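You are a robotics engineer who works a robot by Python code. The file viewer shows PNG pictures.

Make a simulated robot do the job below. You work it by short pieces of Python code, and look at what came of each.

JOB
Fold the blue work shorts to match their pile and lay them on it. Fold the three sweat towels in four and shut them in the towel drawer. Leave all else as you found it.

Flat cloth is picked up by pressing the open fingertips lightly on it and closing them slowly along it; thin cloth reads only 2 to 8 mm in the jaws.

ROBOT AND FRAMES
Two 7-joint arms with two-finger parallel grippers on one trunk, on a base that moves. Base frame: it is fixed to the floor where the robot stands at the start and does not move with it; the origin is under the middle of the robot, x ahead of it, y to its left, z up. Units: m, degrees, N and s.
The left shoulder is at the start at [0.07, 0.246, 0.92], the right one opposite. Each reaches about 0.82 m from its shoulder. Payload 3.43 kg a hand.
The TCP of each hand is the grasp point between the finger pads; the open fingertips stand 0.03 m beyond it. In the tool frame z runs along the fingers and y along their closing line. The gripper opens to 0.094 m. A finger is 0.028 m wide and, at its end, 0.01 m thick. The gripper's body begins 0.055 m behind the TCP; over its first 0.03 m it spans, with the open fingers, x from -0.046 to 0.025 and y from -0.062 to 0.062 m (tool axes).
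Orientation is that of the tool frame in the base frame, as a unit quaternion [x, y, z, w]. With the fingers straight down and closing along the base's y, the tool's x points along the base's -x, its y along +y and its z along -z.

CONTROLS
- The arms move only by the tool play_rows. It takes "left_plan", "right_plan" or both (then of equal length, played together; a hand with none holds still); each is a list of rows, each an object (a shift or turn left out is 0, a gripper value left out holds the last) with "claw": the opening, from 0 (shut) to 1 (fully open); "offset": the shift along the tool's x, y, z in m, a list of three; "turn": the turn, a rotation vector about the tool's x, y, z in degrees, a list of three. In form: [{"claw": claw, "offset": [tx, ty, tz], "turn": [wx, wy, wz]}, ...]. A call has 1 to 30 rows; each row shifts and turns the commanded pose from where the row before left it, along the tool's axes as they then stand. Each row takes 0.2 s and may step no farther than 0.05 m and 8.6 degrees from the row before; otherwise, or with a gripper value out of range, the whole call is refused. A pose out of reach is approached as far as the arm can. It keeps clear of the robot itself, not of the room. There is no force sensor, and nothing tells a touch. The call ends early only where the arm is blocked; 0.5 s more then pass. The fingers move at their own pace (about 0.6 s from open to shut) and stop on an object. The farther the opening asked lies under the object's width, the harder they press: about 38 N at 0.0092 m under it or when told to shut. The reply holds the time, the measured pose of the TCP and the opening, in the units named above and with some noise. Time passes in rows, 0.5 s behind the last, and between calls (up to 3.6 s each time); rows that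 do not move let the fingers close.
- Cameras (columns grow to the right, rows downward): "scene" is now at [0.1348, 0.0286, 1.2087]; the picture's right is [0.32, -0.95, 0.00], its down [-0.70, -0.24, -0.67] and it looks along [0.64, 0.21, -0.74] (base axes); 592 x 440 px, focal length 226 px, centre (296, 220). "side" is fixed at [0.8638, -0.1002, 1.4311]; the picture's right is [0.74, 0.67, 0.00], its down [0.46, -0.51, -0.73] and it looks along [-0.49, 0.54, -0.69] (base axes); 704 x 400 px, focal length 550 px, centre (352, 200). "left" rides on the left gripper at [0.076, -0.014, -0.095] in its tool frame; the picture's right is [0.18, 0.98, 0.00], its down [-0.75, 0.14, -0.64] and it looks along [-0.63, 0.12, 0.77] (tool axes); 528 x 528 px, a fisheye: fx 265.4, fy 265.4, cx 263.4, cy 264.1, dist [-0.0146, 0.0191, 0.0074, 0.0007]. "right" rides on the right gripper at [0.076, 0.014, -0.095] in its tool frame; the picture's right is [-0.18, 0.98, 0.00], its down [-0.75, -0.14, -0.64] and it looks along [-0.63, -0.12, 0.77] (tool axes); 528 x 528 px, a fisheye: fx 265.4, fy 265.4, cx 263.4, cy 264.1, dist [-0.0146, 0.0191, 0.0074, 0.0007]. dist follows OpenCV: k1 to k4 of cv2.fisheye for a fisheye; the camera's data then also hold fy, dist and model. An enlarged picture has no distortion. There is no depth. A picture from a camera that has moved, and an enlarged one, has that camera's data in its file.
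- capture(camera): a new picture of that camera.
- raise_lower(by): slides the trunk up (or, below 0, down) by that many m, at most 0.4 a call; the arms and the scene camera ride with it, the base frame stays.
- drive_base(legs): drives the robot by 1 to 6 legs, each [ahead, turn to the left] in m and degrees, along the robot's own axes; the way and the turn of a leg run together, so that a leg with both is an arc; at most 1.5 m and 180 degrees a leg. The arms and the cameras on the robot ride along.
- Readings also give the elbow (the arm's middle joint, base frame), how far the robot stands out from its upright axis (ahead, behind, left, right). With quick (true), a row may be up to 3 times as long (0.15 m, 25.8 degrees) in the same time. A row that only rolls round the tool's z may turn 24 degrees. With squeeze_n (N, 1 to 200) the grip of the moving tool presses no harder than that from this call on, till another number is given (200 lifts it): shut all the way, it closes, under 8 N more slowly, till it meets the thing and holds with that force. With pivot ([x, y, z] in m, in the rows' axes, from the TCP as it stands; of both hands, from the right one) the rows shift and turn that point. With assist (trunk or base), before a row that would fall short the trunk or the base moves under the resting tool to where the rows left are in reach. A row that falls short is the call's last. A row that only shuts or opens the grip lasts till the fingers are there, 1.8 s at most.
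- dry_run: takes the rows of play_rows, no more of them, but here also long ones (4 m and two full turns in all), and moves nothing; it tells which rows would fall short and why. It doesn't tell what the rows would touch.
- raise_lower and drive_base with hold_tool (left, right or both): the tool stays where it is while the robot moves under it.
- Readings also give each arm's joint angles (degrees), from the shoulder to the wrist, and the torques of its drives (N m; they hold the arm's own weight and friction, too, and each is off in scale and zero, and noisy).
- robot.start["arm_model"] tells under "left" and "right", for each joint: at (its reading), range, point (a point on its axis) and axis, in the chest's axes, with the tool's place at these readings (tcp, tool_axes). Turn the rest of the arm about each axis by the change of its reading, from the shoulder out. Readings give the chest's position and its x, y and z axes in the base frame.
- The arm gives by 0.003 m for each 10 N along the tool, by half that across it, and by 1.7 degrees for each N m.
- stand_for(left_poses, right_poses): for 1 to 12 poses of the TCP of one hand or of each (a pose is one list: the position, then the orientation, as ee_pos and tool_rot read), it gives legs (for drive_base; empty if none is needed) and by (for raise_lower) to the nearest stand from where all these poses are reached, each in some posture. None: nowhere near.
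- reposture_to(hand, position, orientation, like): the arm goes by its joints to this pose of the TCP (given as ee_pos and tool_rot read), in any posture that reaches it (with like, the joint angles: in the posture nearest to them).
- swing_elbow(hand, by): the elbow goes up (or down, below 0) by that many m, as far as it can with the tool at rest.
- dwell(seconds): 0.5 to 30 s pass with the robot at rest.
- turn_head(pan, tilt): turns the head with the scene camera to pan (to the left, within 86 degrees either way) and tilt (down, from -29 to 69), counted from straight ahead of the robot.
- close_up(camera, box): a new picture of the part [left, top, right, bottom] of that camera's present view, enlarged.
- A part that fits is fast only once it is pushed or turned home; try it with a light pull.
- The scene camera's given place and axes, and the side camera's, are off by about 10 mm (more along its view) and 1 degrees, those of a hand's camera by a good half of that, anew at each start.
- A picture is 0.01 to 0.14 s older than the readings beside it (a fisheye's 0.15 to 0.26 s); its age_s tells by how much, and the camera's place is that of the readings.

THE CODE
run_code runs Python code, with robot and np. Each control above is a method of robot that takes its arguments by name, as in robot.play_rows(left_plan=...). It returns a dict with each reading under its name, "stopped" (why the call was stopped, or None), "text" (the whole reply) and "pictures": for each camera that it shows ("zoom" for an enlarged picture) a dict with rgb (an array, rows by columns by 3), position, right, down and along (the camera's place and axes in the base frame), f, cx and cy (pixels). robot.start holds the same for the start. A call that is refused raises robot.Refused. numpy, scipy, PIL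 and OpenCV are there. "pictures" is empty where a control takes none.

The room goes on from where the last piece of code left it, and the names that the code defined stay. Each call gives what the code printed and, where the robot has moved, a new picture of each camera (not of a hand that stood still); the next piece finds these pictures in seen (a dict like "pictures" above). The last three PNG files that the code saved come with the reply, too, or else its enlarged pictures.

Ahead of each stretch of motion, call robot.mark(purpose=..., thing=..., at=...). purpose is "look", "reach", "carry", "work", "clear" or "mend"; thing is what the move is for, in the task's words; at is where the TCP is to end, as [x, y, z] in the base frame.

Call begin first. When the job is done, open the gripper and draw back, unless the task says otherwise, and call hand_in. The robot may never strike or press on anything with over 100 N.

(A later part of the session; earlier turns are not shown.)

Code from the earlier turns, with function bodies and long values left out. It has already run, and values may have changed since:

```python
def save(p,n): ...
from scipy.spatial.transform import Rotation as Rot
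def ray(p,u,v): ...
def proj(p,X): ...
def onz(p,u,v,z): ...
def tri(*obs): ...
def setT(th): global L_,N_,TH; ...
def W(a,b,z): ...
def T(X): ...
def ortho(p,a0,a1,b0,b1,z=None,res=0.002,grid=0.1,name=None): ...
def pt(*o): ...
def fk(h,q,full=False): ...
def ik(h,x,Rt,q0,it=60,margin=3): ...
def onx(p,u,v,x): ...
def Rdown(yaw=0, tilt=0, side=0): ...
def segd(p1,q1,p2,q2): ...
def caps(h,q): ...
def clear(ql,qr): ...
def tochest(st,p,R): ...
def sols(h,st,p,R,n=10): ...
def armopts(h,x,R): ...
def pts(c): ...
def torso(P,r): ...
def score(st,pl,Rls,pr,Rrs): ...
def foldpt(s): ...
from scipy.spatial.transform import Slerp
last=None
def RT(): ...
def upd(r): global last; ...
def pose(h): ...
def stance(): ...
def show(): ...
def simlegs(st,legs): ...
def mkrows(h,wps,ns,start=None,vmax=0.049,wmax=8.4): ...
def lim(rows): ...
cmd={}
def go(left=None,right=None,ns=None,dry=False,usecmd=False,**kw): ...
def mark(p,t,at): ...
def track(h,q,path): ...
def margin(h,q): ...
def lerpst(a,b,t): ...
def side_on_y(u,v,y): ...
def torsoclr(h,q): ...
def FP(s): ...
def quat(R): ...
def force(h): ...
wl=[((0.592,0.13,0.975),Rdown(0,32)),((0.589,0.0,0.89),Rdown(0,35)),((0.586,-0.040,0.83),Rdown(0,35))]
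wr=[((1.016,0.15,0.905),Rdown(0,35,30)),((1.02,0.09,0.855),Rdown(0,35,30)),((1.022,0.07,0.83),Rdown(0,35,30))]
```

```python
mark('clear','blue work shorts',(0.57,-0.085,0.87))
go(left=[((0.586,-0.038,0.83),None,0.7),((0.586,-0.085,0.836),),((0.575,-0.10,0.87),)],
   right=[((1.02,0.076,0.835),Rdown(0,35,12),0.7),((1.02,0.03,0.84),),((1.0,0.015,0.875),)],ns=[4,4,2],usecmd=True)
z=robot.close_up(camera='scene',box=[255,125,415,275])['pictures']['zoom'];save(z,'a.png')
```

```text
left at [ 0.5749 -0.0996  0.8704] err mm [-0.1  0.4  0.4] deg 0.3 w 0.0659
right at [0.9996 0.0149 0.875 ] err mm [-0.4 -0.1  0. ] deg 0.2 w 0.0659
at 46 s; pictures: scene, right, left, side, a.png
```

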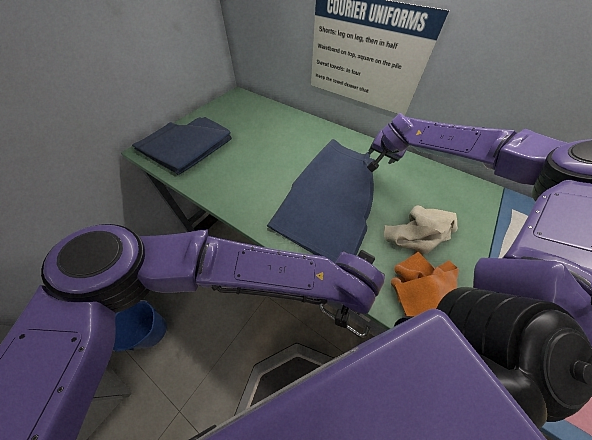

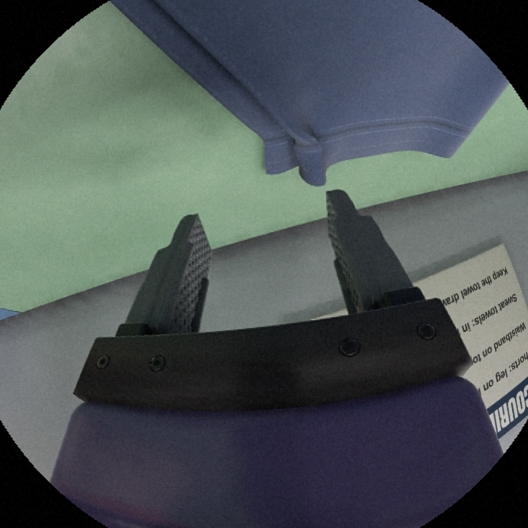

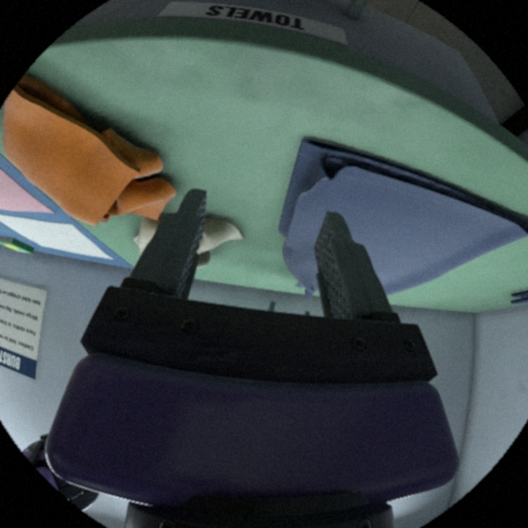

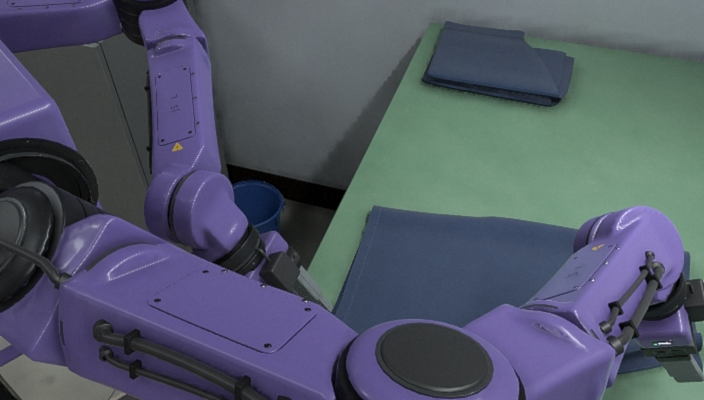

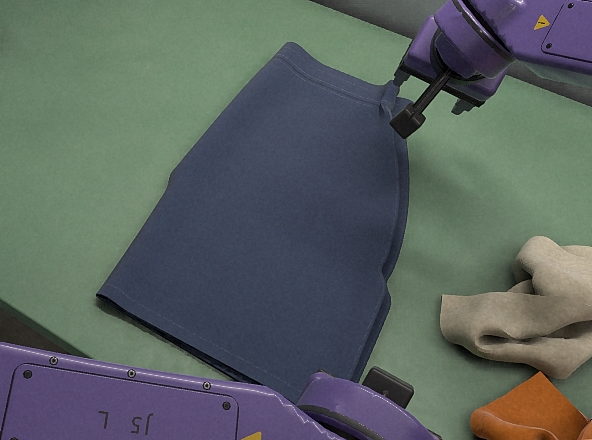

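```python
save(robot.close_up(camera='left',box=[270,110,400,240])['pictures']['zoom'],'a.png')
save(robot.close_up(camera='right',box=[240,90,360,210])['pictures']['zoom'],'b.png')
ortho(seen['scene'],0.48,1.2,-0.45,0.5,res=0.0012,grid=0.05,name='c.png',z=0.787)
```

```text
at 46 s; pictures: a.png, b.png, c.png
```

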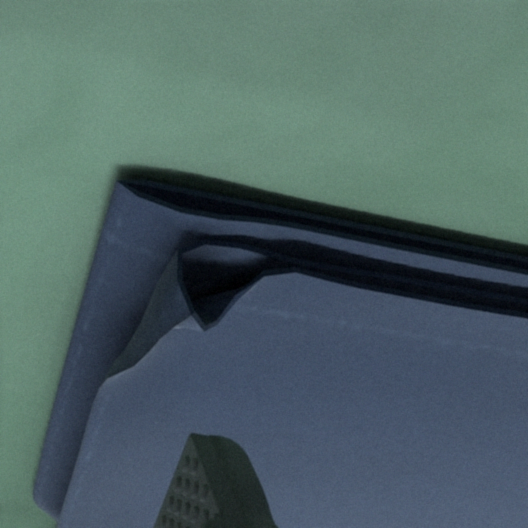

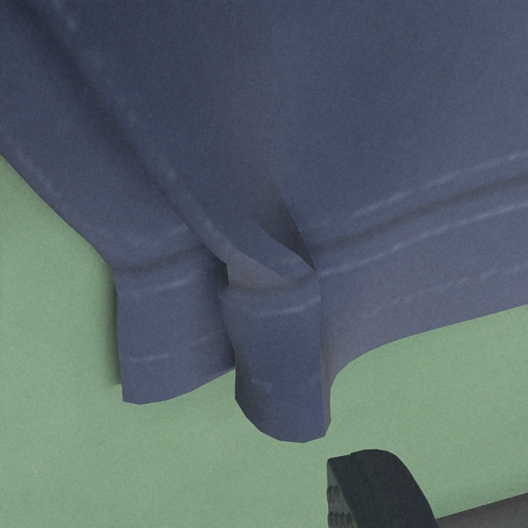

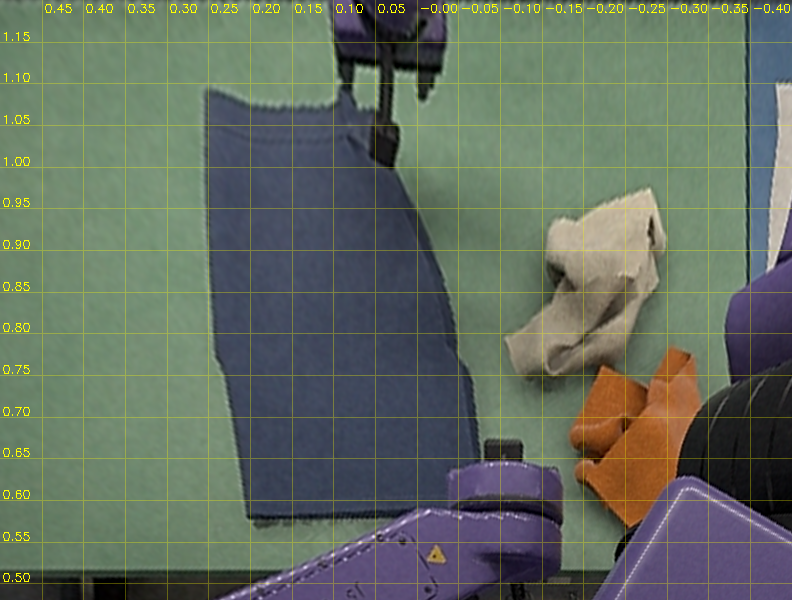

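```python
S2=stance()
legs=[[0.12,19],[0.33,-8],[0.06,-56]]
S3=simlegs(S2,legs)+(S2[3],);print(np.round(S3,3))
S4=(S3[0],S3[1],58,S2[3])
def colclr(st):
    h=np.radians(st[2]);return 0.51-max(st[0]+x*np.cos(h)-y*np.sin(h) for x in (-0.06,-0.21) for y in (-0.135,0.135))
mn=1;s=S2
for l in legs:
    for t in np.linspace(0,1,10): mn=min(mn,colclr(simlegs(s,[[l[0]*t,l[1]*t]])))
    s=simlegs(s,[l])
print('column clearance',mn,colclr(S4))
def fromchest(st,p,R):
    a,b,hd,z=st;Rz=Rot.from_euler('z',hd,degrees=True).as_matrix();return Rz@p+[a,b,z],Rz@R
def xfer(s1,s2,p,R): return fromchest(s2,*tochest(s1,p,R))
def interp(st,A,B,n):
    sl=Slerp([0,1],Rot.from_matrix([A[1],B[1]]))
    return [(st,np.array(A[0])*(1-t)+np.array(B[0])*t,sl(t).as_matrix()) for t in np.linspace(0,1,n+1)[1:]]
TR={}
for h,b0,a1 in (('left',0.218,0.585),('right',-0.012,0.815)):
    hov=((0.805,b0,0.90),Rdown(-90));h2=xfer(S3,S2,*hov);print(h,h2[0])
    top=((0.80,b0,1.09),Rdown(-90));t4=xfer(S3,S4,*top)
    lay0=((a1,0.85,1.08),Rdown(0,0,30));lay1=((a1,0.61,0.85),Rdown(0,0,55))
    path=interp(S2,pose(h),h2,6)+interp(S3,hov,((0.805,b0,0.815),hov[1]),1)+interp(S3,hov,top,3)+interp(S4,t4,lay0,6)+interp(S4,lay0,lay1,5)
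    TR[h]=track(h,last[h+'_joint angles'],path)
for i,(a,b) in enumerate(zip(TR['left'],TR['right'])): print(i,a[0].round(0),'%.3f'%a[1],b[0].round(0),'%.3f'%b[1],'clr %.2f torso %.2f %.2f'%(clear(a[0],b[0]),torsoclr('left',a[0]),torsoclr('right',b[0])))
```

```text
[ 0.379  0.28  15.1    1.11 ]
column clearance 0.06439135894860926 0.04789983313854368
left [0.5558 0.0672 0.9   ]
right [ 0.7184 -0.0955  0.9   ]
0 [ 92. -15.  78.  98. -96. -70.  74.] 0.000 [ 127.   79.   37.   96.   46.   70. -109.] 0.000 clr 0.08 torso 0.04 0.25
1 [ 93. -12.  80.  96. -85. -72.  58.] 0.000 [ 132.   85.   37.  105.   43.   83. -106.] 0.000 clr 0.11 torso 0.08 0.26
2 [ 93. -11.  81.  92. -75. -77.  44.] 0.000 [ 136.   91.   38.  113.   40.   95. -103.] 0.000 clr 0.14 torso 0.09 0.26
3 [ 94. -10.  82.  87. -66. -83.  31.] 0.000 [137.  97.  40. 120.  38. 107. -99.] 0.000 clr 0.10 torso 0.10 0.26
4 [ 94. -10.  83.  82. -59. -91.  21.] 0.000 [137. 103.  42. 127.  36. 116. -95.] 0.000 clr 0.08 torso 0.09 0.26
5 [  95.  -12.   82.   76.  -53. -100.   12.] 0.000 [137. 110.  45. 134.  36. 124. -90.] 0.000 clr 0.07 torso 0.09 0.24
6 [ 85. -13.  77.  73. -63. -92.   9.] 0.000 [137. 112.  30. 130.  34. 108. -82.] 0.000 clr 0.07 torso 0.09 0.24
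7 [ 101.  -11.   87.   76.  -45. -107.   15.] 0.000 [135. 106.  58. 133.  40. 135. -94.] 0.000 clr 0.07 torso 0.09 0.24
8 [ 107.  -11.   91.   73.  -36. -113.   17.] 0.000 [ 136.  101.   68.  130.   40.  148. -102.] 0.000 clr 0.07 torso 0.08 0.24
9 [ 114.  -13.   94.   68.  -26. -120.   19.] 0.000 [ 110.   94.  102.  125.   38.  161. -111.] 0.000 clr 0.07 torso 0.07 0.24
10 [ 115.   -3.   91.   76.  -31. -118.   23.] 0.000 [114.  82.  94. 121.  53. 138. -93.] 0.000 clr 0.06 torso 0.09 0.24
11 [ 116.    5.   89.   83.  -36. -117.   27.] 0.000 [111.  69.  94. 113.  58. 124. -87.] 0.000 clr 0.05 torso 0.10 0.24
12 [ 117.   12.   86.   87.  -41. -115.   30.] 0.000 [107.  56.  95. 103.  59. 114. -87.] 0.000 clr 0.05 torso 0.12 0.22
13 [ 117.   18.   83.   89.  -47. -114.   33.] 0.000 [104.  44.  96.  91.  59. 105. -91.] 0.000 clr 0.05 torso 0.13 0.19
14 [ 117.   23.   80.   89.  -53. -113.   35.] 0.000 [101.  30.  97.  74.  59.  97. -99.] 0.000 clr 0.06 torso 0.14 0.17
15 [ 116.   27.   78.   88.  -60. -112.   37.] 0.000 [ 100.   13.   99.   49.   62.   89. -112.] 0.000 clr 0.07 torso 0.15 0.14
16 [ 117.   26.   74.  101.  -66. -110.   49.] 0.000 [ 92.  31. 100.  77.  58.  80. -97.] 0.000 clr 0.07 torso 0.15 0.17
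17 [ 116.   21.   69.  109.  -71. -110.   63.] 0.000 [ 84.  43. 101.  96.  53.  70. -87.] 0.000 clr 0.07 torso 0.14 0.20
18 [ 116.   12.   64.  114.  -73. -111.   78.] 0.000 [ 75.  55. 101. 109.  46.  60. -78.] 0.000 clr 0.07 torso 0.12 0.21
19 [ 114.   -0.   59.  114.  -72. -114.   93.] 0.000 [ 65.  65. 101. 119.  38.  47. -68.] 0.000 clr 0.07 torso 0.10 0.22
20 [ 111.  -15.   54.  110.  -69. -116.  106.] 0.000 [ 53.  74. 101. 125.  22.  33. -52.] 0.000 clr 0.07 torso 0.06 0.20
at 46 s; pictures: none, as the robot has not moved
```

```python
hl=xfer(S3,S2,(0.805,0.218,0.92),Rdown(-90));hr=xfer(S3,S2,(0.805,-0.012,0.92),Rdown(-90))
r=go(left=[(hl[0],hl[1],0.72)],right=[(hr[0],hr[1],0.72)],ns=[9],dry=True)
if 'every row' in r['text']:
    mark('reach','blue work shorts',(0.805,0.218,0.815))
    go(left=[(hl[0],hl[1],0.72)],right=[(hr[0],hr[1],0.72)],ns=[9])
    upd(robot.drive_base(legs=legs));show()
    ortho(robot.capture(camera='side')['pictures']['side'],0.48,1.15,-0.35,0.5,res=0.0012,grid=0.05,name='c.png',z=0.787)
```

```text
left 9 [0.025 6.298]
right 9 [0.043 6.698]
every row is in reach
left at [0.5563 0.0667 0.9205] err mm [ 0.5 -0.4  0.5] deg 0.3 w 0.067
right at [ 0.7176 -0.0944  0.9203] err mm [-0.9  1.   0.3] deg 0.6 w 0.0672
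t 54.5 stance (np.float64(0.3796), np.float64(0.2786), np.float64(15.4), 1.1103) out [0.46, 0.27, 0.31, 0.6]
left [0.8073 0.22   0.9203] z-axis [-0.  0. -1.] y-axis [ 1.    0.01 -0.  ] w 0.067 q [95.5, -10.6, 84.9, 76.7, -51.1, -103.0, 14.0] elbow [0.67 0.53 1.14]
right [ 0.8092 -0.0079  0.9202] z-axis [ 0. -0. -1.] y-axis [1.   0.01 0.  ] w 0.0672 q [137.5, 107.8, 47.6, 133.9, 37.8, 127.0, -89.5] elbow [ 0.56 -0.22  1.05]
at 55 s; pictures: scene, right, left, side, c.png
```

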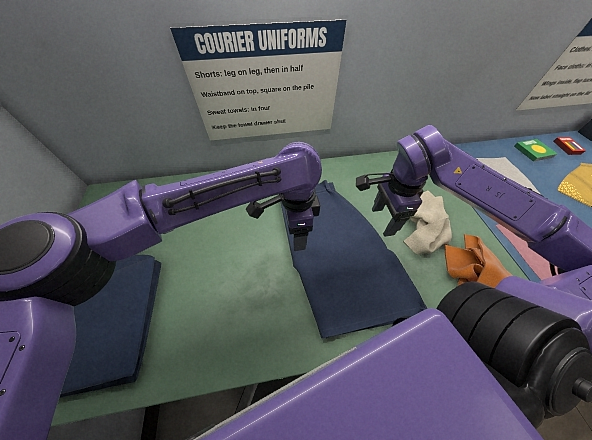

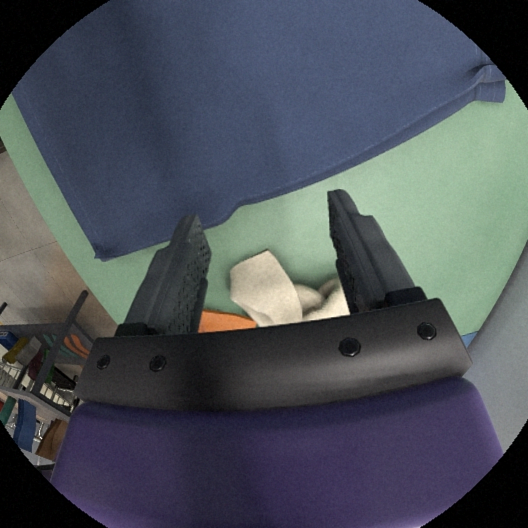

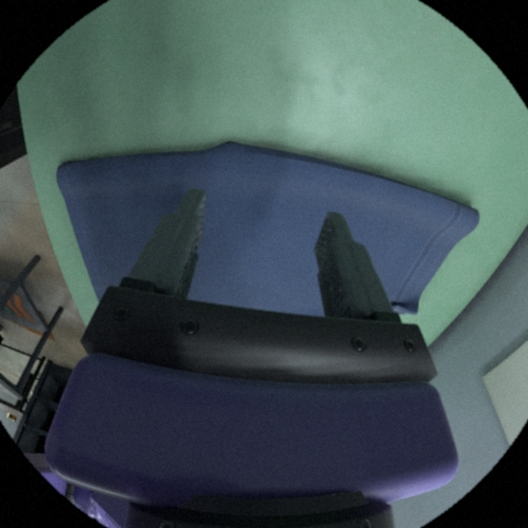

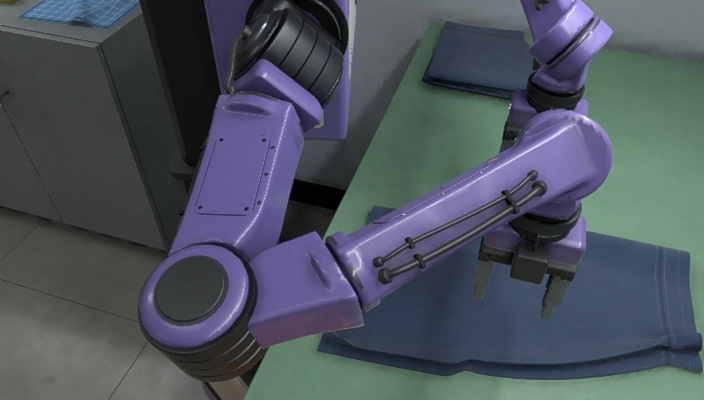

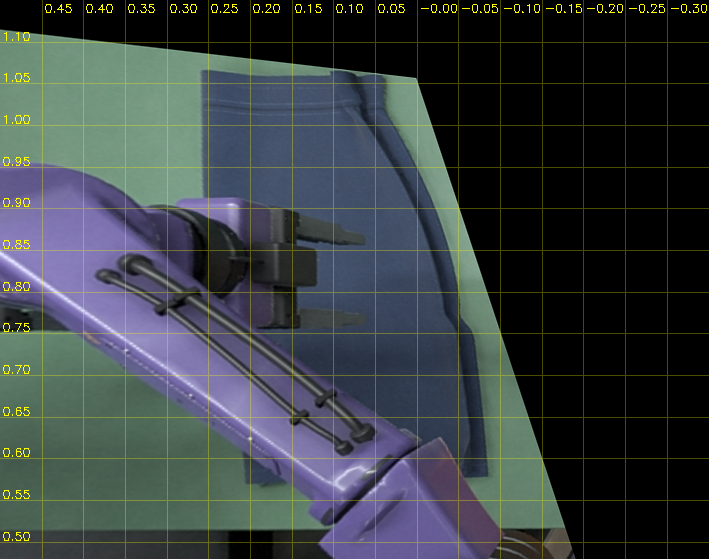

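```python
ortho(seen['left'],0.53,1.12,-0.12,0.32,res=0.0009,grid=0.05,name='a.png',z=0.786)
ortho(seen['right'],0.53,1.12,-0.12,0.32,res=0.0009,grid=0.05,name='b.png',z=0.786)
save(robot.close_up(camera='scene',box=[500,10,592,120])['pictures']['zoom'],'c.png')
```

```text
at 55 s; pictures: a.png, b.png, c.png
```

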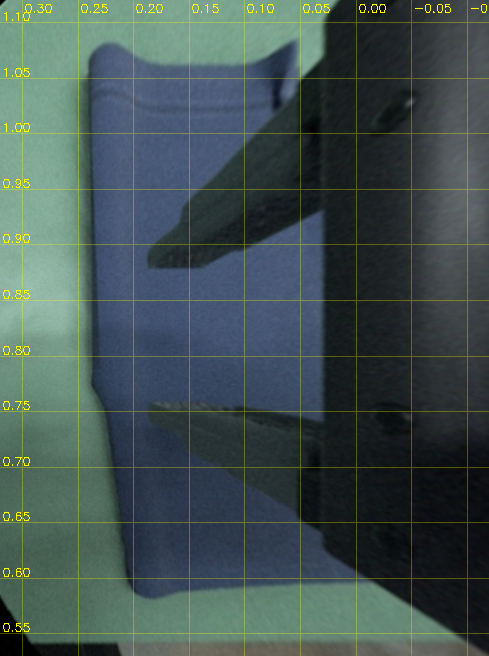

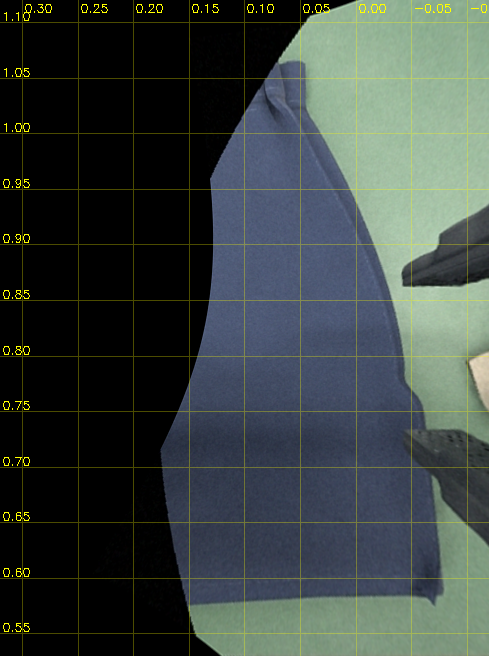

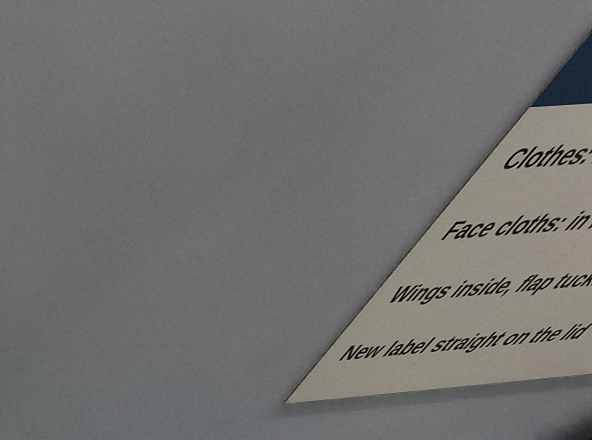

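```python
go(left=[((0.81,0.221,0.835),Rdown(-90),0.68),((0.81,0.221,0.8145),)],right=[((0.81,-0.009,0.835),Rdown(-90),0.68),((0.81,-0.009,0.8145),)],ns=[3,3])
```

```text
left at [0.81   0.2196 0.8167] err mm [-0.  -1.4  2.2] deg 0.2 w 0.0637
right at [ 0.8099 -0.0095  0.8153] err mm [-0.1 -0.5  0.8] deg 0.3 w 0.064
at 56 s; pictures: scene, right, left, side
```

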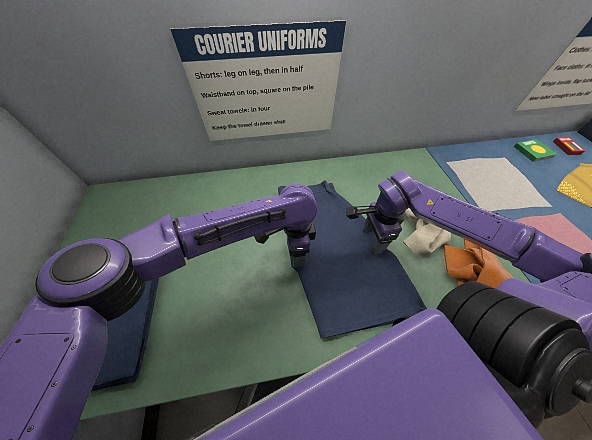

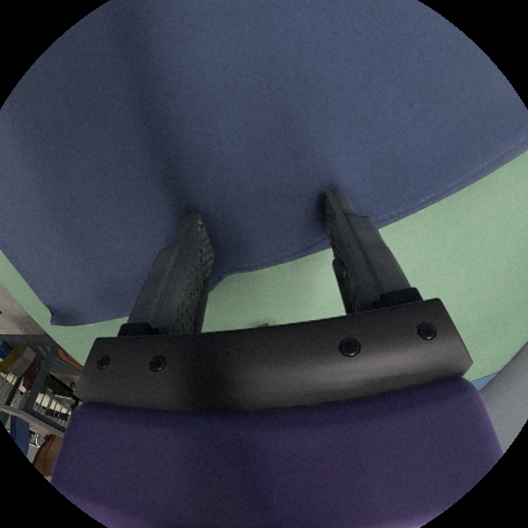

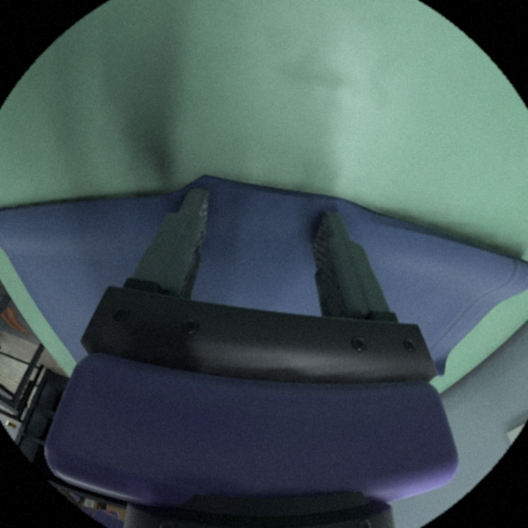

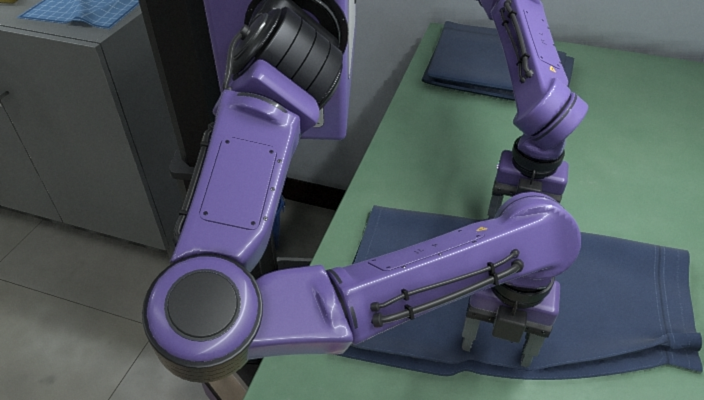

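```python
r=robot.capture(camera='side'); print(r['text']); show(); print(cmd['left'][0],cmd['right'][0])
```

```text
taken
t 56.0 stance (np.float64(0.3796), np.float64(0.2786), np.float64(15.4), 1.1121) out [0.46, 0.27, 0.31, 0.6]
left [0.81   0.2196 0.8167] z-axis [-0.  0. -1.] y-axis [ 1. -0. -0.] w 0.0637 q [84.0, -12.6, 78.0, 72.2, -64.4, -93.4, 8.1] elbow [0.67 0.52 1.08]
right [ 0.8099 -0.0095  0.8153] z-axis [-0. -0. -1.] y-axis [ 1.  0. -0.] w 0.064 q [138.1, 110.4, 27.8, 129.6, 34.3, 106.6, -80.5] elbow [ 0.55 -0.22  1.03]
[0.81   0.221  0.8145] [ 0.81   -0.009   0.8145]
at 56 s; pictures: none, as the robot has not moved
```

```python
mark('work','blue work shorts',(0.81,0.221,0.875))
go(left=[((0.81,0.221,0.8145),None,0.66),(None,None,0.1),(None,None,0.0)],right=[((0.81,-0.009,0.813),None,0.66),(None,None,0.1),(None,None,0.0)],ns=[1,9,2],usecmd=True,squeeze_n=25)
go(left=[((0.81,0.221,0.875),)],right=[((0.81,-0.009,0.875),)],ns=[4],usecmd=True)
save(robot.close_up(camera='side',box=[330,250,704,400])['pictures']['zoom'],'a.png')
```

```text
left at [0.8098 0.2207 0.8171] err mm [-0.2 -0.3  2.6] deg 0.3 w 0.0038
right at [ 0.8096 -0.0081  0.8147] err mm [-0.4  0.9  1.7] deg 0.4 w 0.0038
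left at [0.8101 0.2213 0.8751] err mm [0.1 0.3 0.1] deg 0.3 w 0.0038
right at [ 0.8099 -0.0082  0.8756] err mm [-0.1  0.8  0.6] deg 0.2 w 0.0038
at 61 s; pictures: scene, right, left, side, a.png
```

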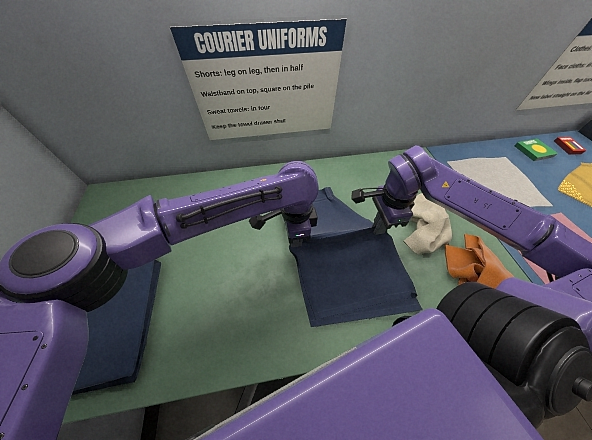

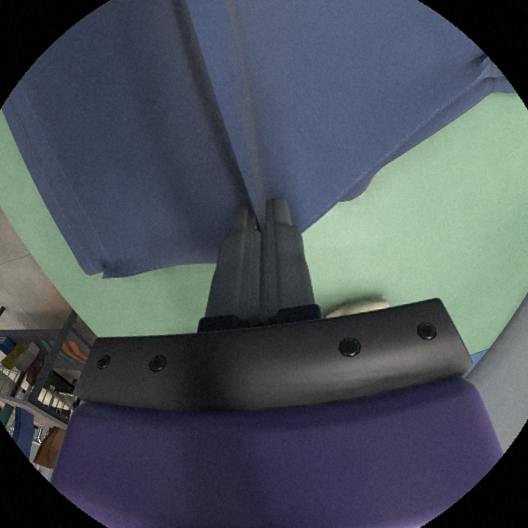

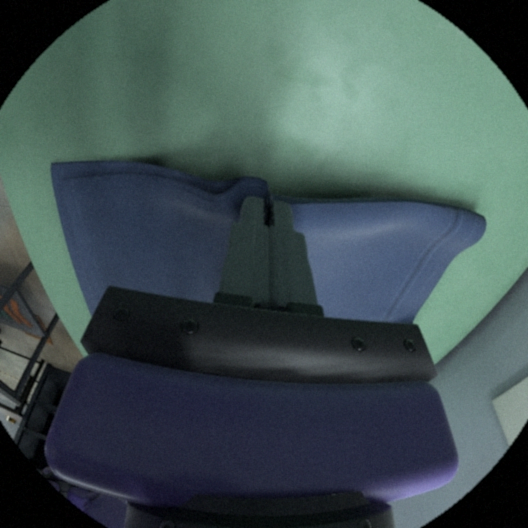

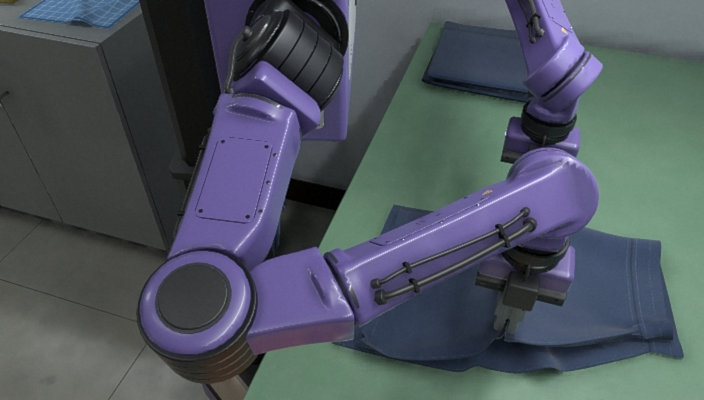

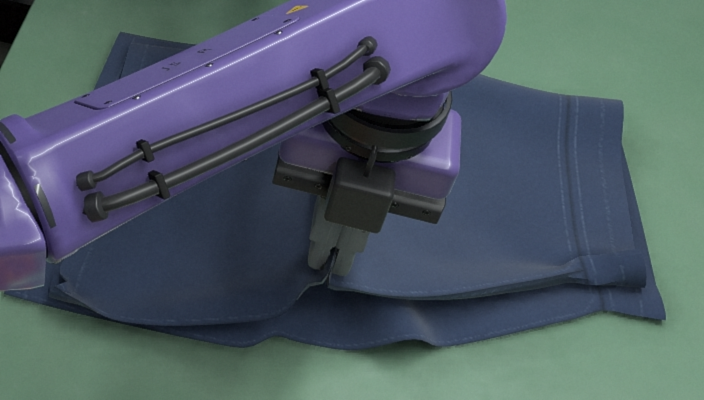

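```python
mark('mend','blue work shorts',(0.81,-0.02,0.86))
go(left=[((0.81,0.221,0.822),),(None,),(None,),(None,)],right=[((0.81,-0.011,0.8155),),((0.81,-0.011,0.8145),None,0.68),((0.81,-0.011,0.835),),((0.81,-0.02,0.86),Rdown(-60))],ns=[4,7,1,4],usecmd=True)
save(robot.close_up(camera='side',box=[330,250,704,400])['pictures']['zoom'],'a.png')
ortho(robot.capture(camera='right')['pictures']['right'],0.53,1.12,-0.15,0.32,res=0.0009,grid=0.05,name='b.png',z=0.785)
```

```text
left at [0.81   0.2211 0.8221] err mm [-0.   0.1  0.1] deg 0.2 w 0.0038
right at [ 0.81   -0.0202  0.8598] err mm [-0.  -0.2 -0.2] deg 0.3 w 0.064
at 66 s; pictures: scene, right, left, side, a.png, b.png
```

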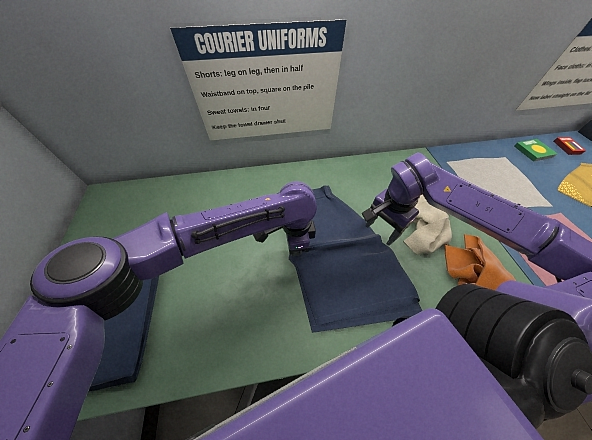

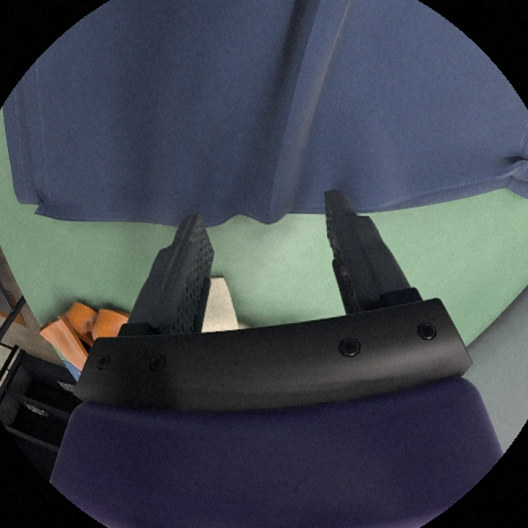

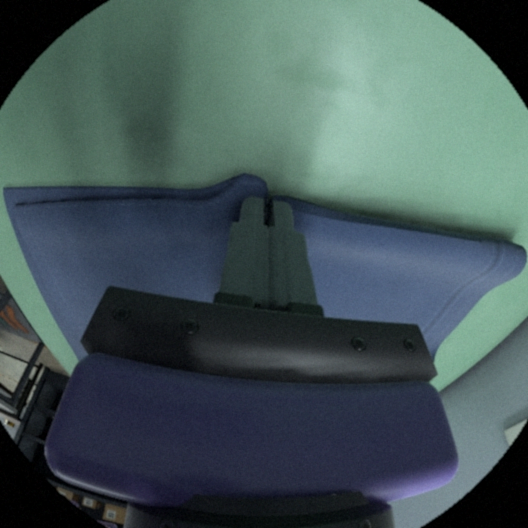

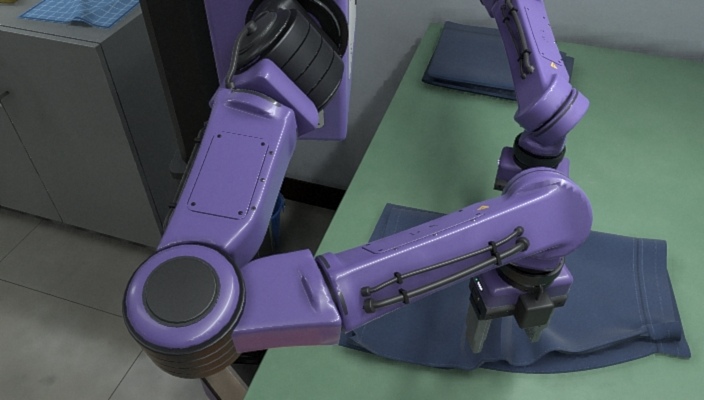

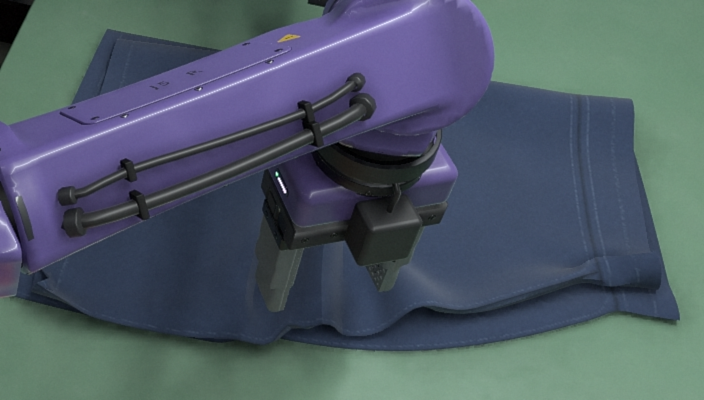

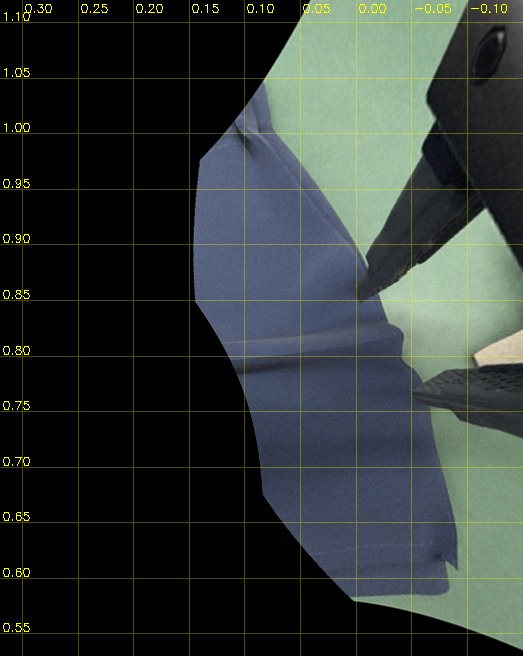

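```python
mark('mend','blue work shorts',(0.812,-0.028,0.813))
p,R=pose('right')
rv=Rot.from_matrix(R.T@Rdown(-180)).as_rotvec(degrees=True);print(rv)
upd(robot.play_rows(right_plan=[{'turn':[0,0,rv[2]/6],'claw':0.57}]*6))
go(right=[((0.812,-0.029,0.828),Rdown(-180,0,-5),0.57),((0.812,-0.029,0.811),)],ns=[3,3])
save(robot.close_up(camera='side',box=[420,270,620,390])['pictures']['zoom'],'a.png');show()
```

```text
[  0.1932  -0.2419 119.7907]
right at [ 0.8118 -0.0283  0.8125] err mm [-0.2  0.7  1.5] deg 0.2 w 0.0535
t 68.7 stance (np.float64(0.3796), np.float64(0.2786), np.float64(15.4), 1.1101) out [0.46, 0.27, 0.31, 0.55]
left [0.81   0.2209 0.8221] z-axis [-0. -0. -1.] y-axis [ 1.  0. -0.] w 0.0038 q [84.7, -12.0, 78.7, 73.1, -63.7, -94.2, 8.9] elbow [0.67 0.52 1.08]
right [ 0.8118 -0.0283  0.8125] z-axis [-0.    0.09 -1.  ] y-axis [ 0.   -1.   -0.09] w 0.0535 q [149.1, 129.4, 27.4, 127.1, 18.7, 124.1, -13.4] elbow [ 0.51 -0.18  0.95]
at 69 s; pictures: scene, right, side, a.png
```

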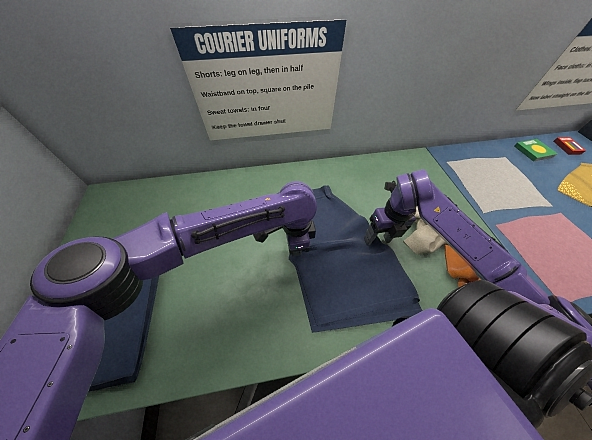

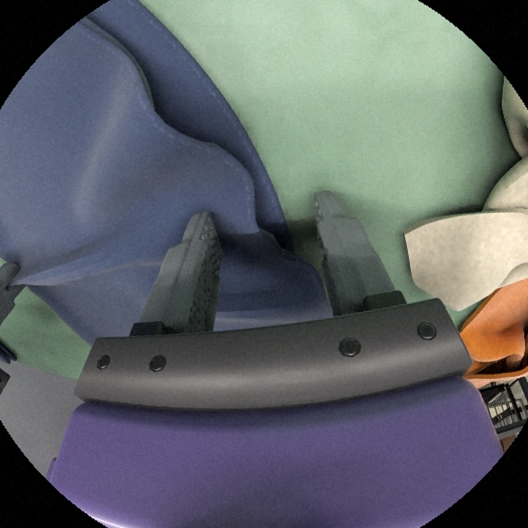

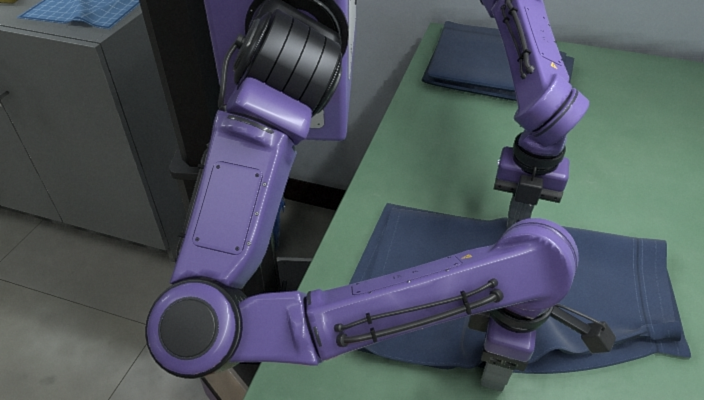

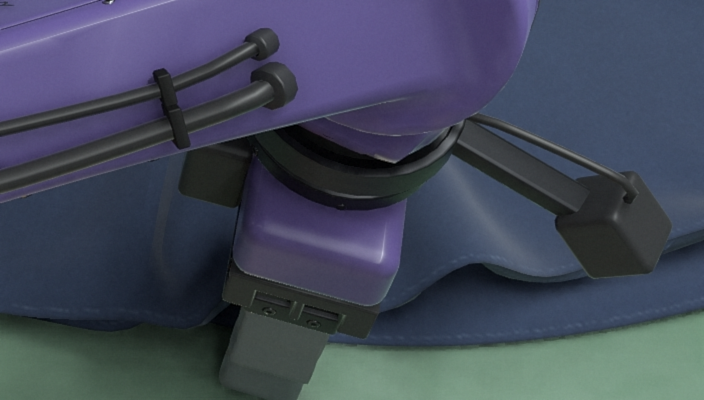

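```python
go(right=[((0.812,-0.007,0.8125),None,0.05),(None,None,0.0)],ns=[9,2],usecmd=True,squeeze_n=30)
mark('work','blue work shorts',(0.81,0.221,0.89))
go(left=[((0.81,0.221,0.89),)],right=[((0.811,-0.005,0.89),Rdown(-180))],ns=[4],usecmd=True)
save(robot.close_up(camera='side',box=[330,250,704,400])['pictures']['zoom'],'a.png')
```

```text
right at [ 0.8122 -0.0056  0.8162] err mm [0.2 1.4 3.7] deg 0.2 w 0.0038
left at [0.8097 0.2208 0.8903] err mm [-0.3 -0.2  0.3] deg 0.3 w 0.0038
right at [ 0.8109 -0.0046  0.8902] err mm [-0.1  0.4  0.2] deg 0.3 w 0.0035
at 73 s; pictures: scene, right, left, side, a.png
```

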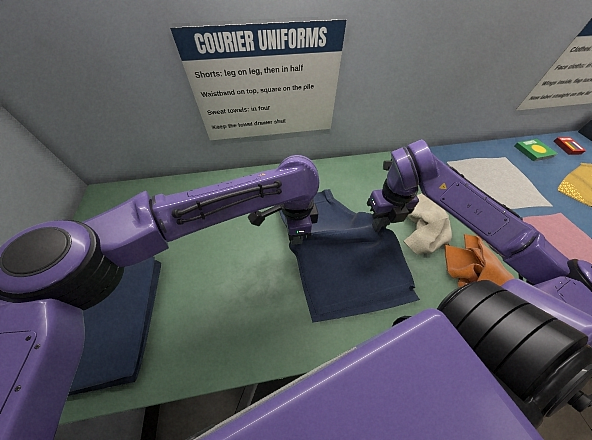

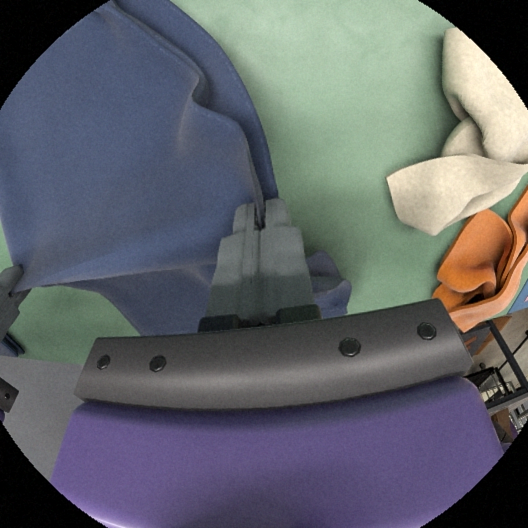

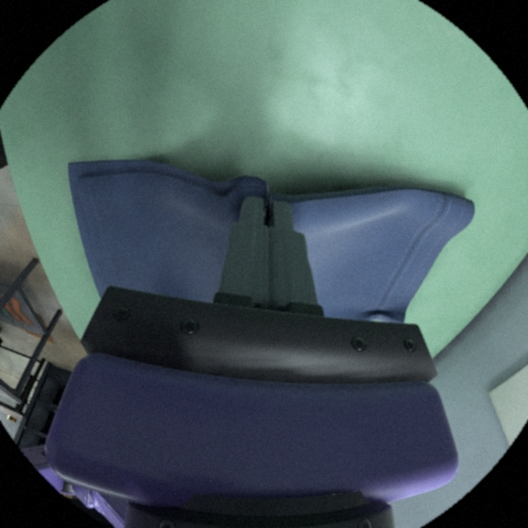

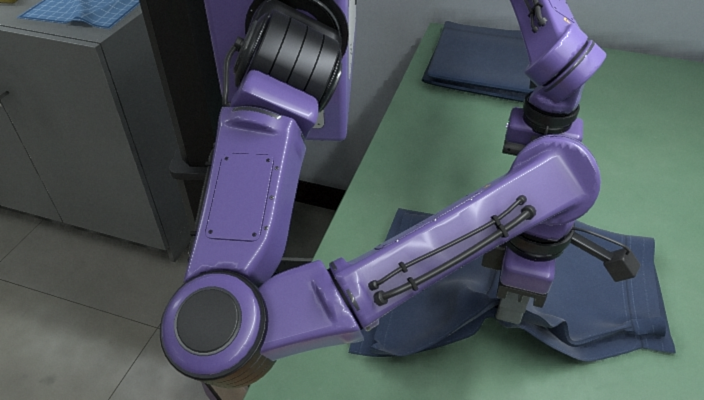

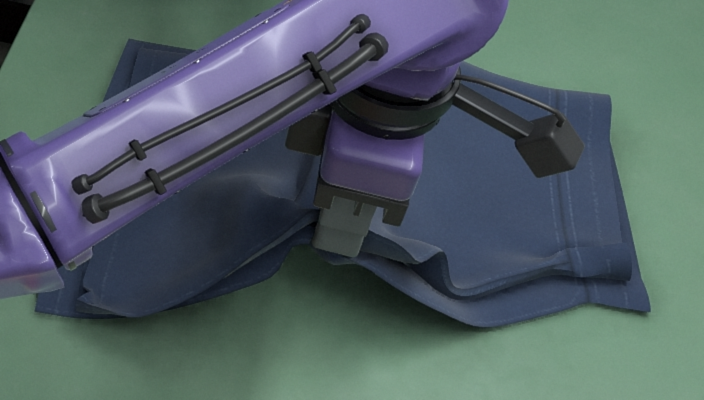

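```python
mark('work','blue work shorts',(0.80,0.221,1.09))
r=go(left=[((0.80,0.23,1.09),)],right=[((0.80,0.008,1.09),)],ns=[10],usecmd=True,dry=True)
if 'every row' in r['text']:
    go(left=[((0.80,0.23,1.09),)],right=[((0.80,0.008,1.09),)],ns=[10],usecmd=True);show()
```

```text
left 10 [0.025 0.   ]
right 10 [0.025 0.   ]
every row is in reach
left at [0.7998 0.2294 1.0901] err mm [-0.2 -0.6  0.1] deg 0.2 w 0.0038
right at [0.8005 0.009  1.0901] err mm [0.5 1.  0.1] deg 0.2 w 0.0035
t 75.5 stance (np.float64(0.3796), np.float64(0.2786), np.float64(15.4), 1.111) out [0.45, 0.27, 0.31, 0.6]
left [0.7998 0.2294 1.0901] z-axis [-0. -0. -1.] y-axis [ 1.  0. -0.] w 0.0038 q [114.0, -9.7, 94.1, 71.4, -26.5, -120.1, 19.1] elbow [0.65 0.53 1.23]
right [0.8005 0.009  1.0901] z-axis [-0. -0. -1.] y-axis [ 0. -1.  0.] w 0.0035 q [148.5, 91.7, 64.5, 126.6, 39.3, 160.0, -15.4] elbow [ 0.61 -0.22  1.12]
at 76 s; pictures: scene, right, left, side
```

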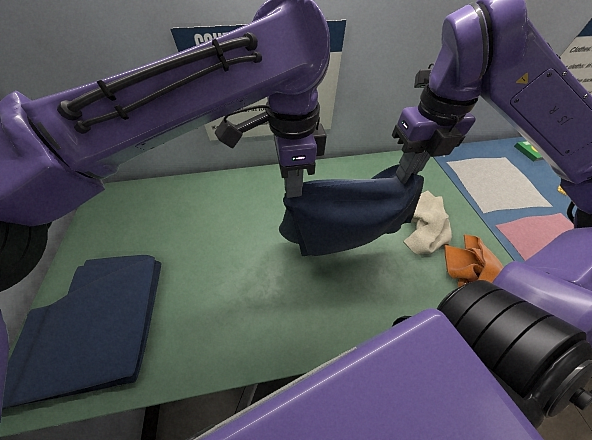

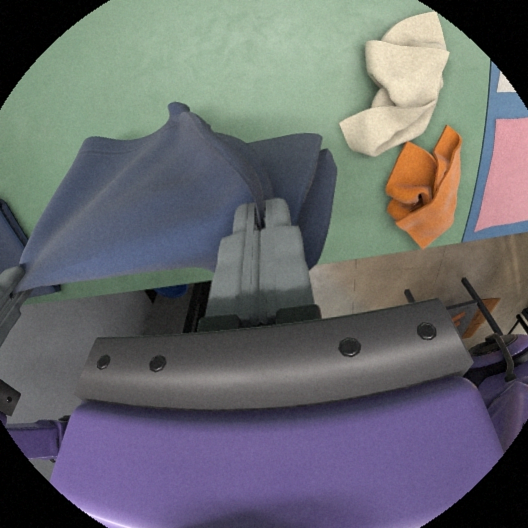

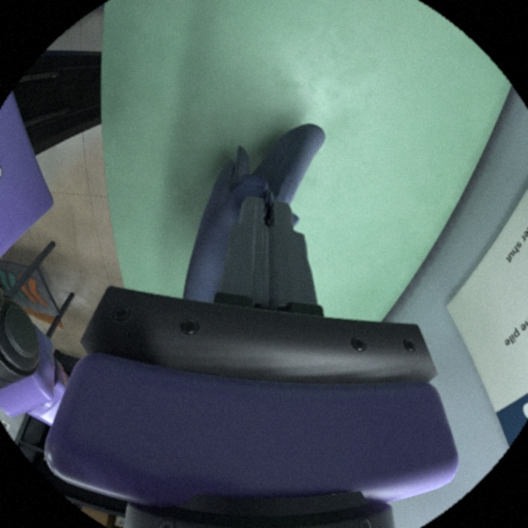

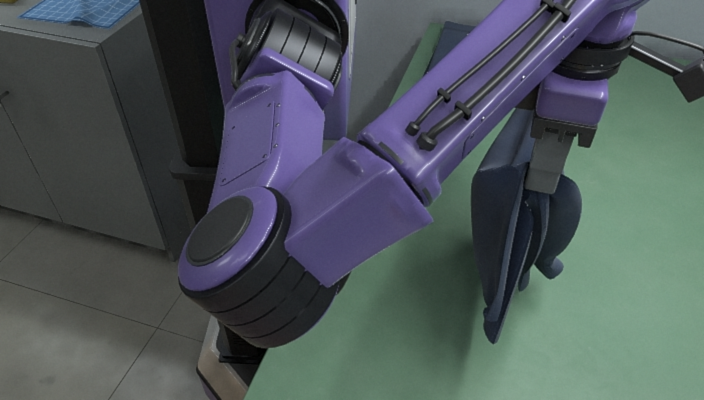

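```python
rt5=seen['right'];sc5=seen['scene']
zt5=robot.close_up(camera='right',box=[310,0,528,260])['pictures']['zoom'];save(zt5,'a.png')
save(robot.close_up(camera='scene',box=[260,140,460,290])['pictures']['zoom'],'b.png')
ortho(sc5,0.48,0.95,0.5,0.98,res=0.0008,grid=0.05,name='c.png',z=0.81)
print('hem outer',pt((seen['side'],492,343),(rt5,335,152)),'waist outer',pt((seen['side'],553,276),(rt5,177,103)))
```

```text
hem outer (array([ 0.7867, -0.0718,  0.893 ]), [0.0036, 0.0036]) waist outer (array([0.8676, 0.1153, 0.8153]), [0.0045, 0.0045])
at 80 s; pictures: a.png, b.png, c.png
```

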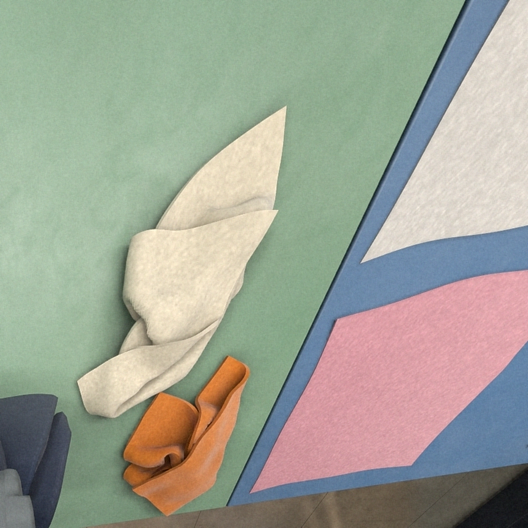

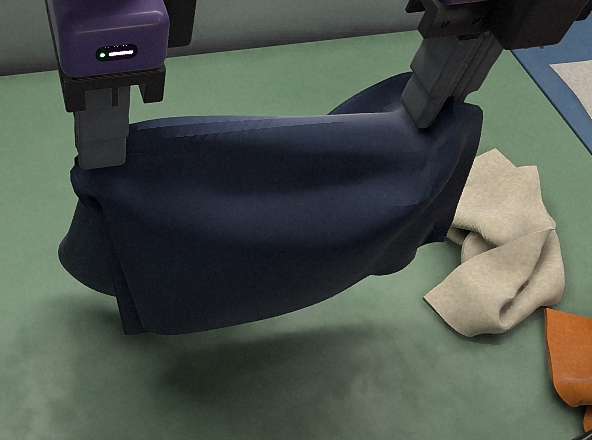

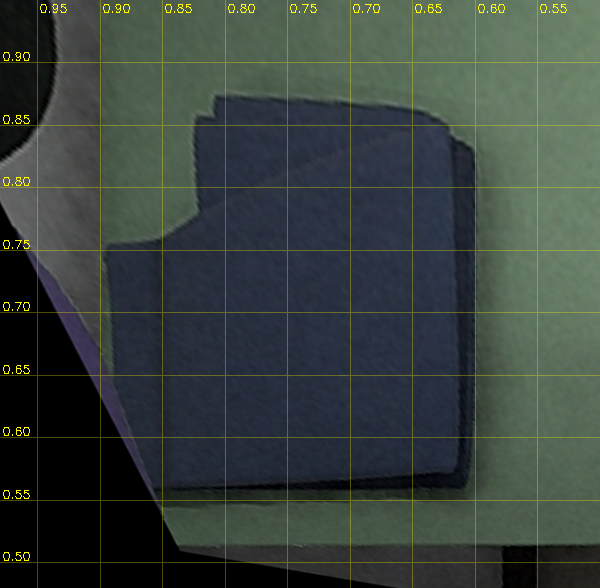

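```python
mark('carry','blue work shorts',(0.585,0.615,0.855))
upd(robot.raise_lower(by=0.05))
upd(robot.drive_base(legs=[[0,43]]));show()
pl,Rl=pose('left');pr,Rr=pose('right');mid0=(pl+pr)/2;d=pr-pl;ang0=np.degrees(np.arctan2(d[1],d[0]));print(mid0,ang0)
def pair(mid,ang,t,sep=0.222):
    u=np.array([np.cos(np.radians(ang)),np.sin(np.radians(ang)),0]);mid=np.array(mid)
    return (mid-u*sep/2,Rdown(ang,0,t)),(mid+u*sep/2,Rdown(ang-90,-t))
P=[pair((0.735,0.62,1.135),ang0*0.45,12),pair((0.696,0.785,1.115),0,25)]
r=go(left=[p[0] for p in P],right=[p[1] for p in P],ns=[8,9],dry=True)
if 'every row' in r['text']:
    go(left=[p[0] for p in P],right=[p[1] for p in P],ns=[8,9]);show()
```

```text
t 83.7 stance (np.float64(0.3829), np.float64(0.2786), np.float64(58.4), 1.1601) out [0.45, 0.27, 0.31, 0.6]
left [0.7203 0.5279 1.1398] z-axis [-0. -0. -1.] y-axis [ 0.73  0.68 -0.  ] w 0.0038 q [114.1, -9.6, 94.1, 71.4, -26.3, -120.1, 19.0] elbow [0.41 0.64 1.28]
right [0.8714 0.3667 1.1404] z-axis [-0. -0. -1.] y-axis [ 0.69 -0.73 -0.  ] w 0.0035 q [146.1, 91.6, 67.1, 126.4, 39.5, 160.1, -15.7] elbow [0.89 0.07 1.17]
[0.7959 0.4473 1.1401] -46.86949319744335
left 17 [0.023 3.564]
right 17 [0.031 3.515]
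every row is in reach
left at [0.5847 0.7852 1.1159] err mm [-0.3  0.2  0.9] deg 0.1 w 0.0035
right at [0.807  0.7852 1.1152] err mm [-0.   0.2  0.2] deg 0.2 w 0.0035
t 88.4 stance (np.float64(0.3829), np.float64(0.2786), np.float64(58.3), 1.1603) out [0.7, 0.27, 0.42, 0.42]
left [0.5847 0.7852 1.1159] z-axis [-0.    0.42 -0.91] y-axis [0.   0.91 0.42] w 0.0035 q [118.9, 26.1, 77.1, 96.0, -52.7, -112.0, 44.7] elbow [0.25 0.73 1.29]
right [0.807  0.7852 1.1152] z-axis [-0.    0.42 -0.91] y-axis [ 1. -0. -0.] w 0.0035 q [110.5, 26.1, 79.3, 70.9, 78.4, 83.4, -10.9] elbow [0.85 0.37 1.25]
at 89 s; pictures: scene, right, left, side
```

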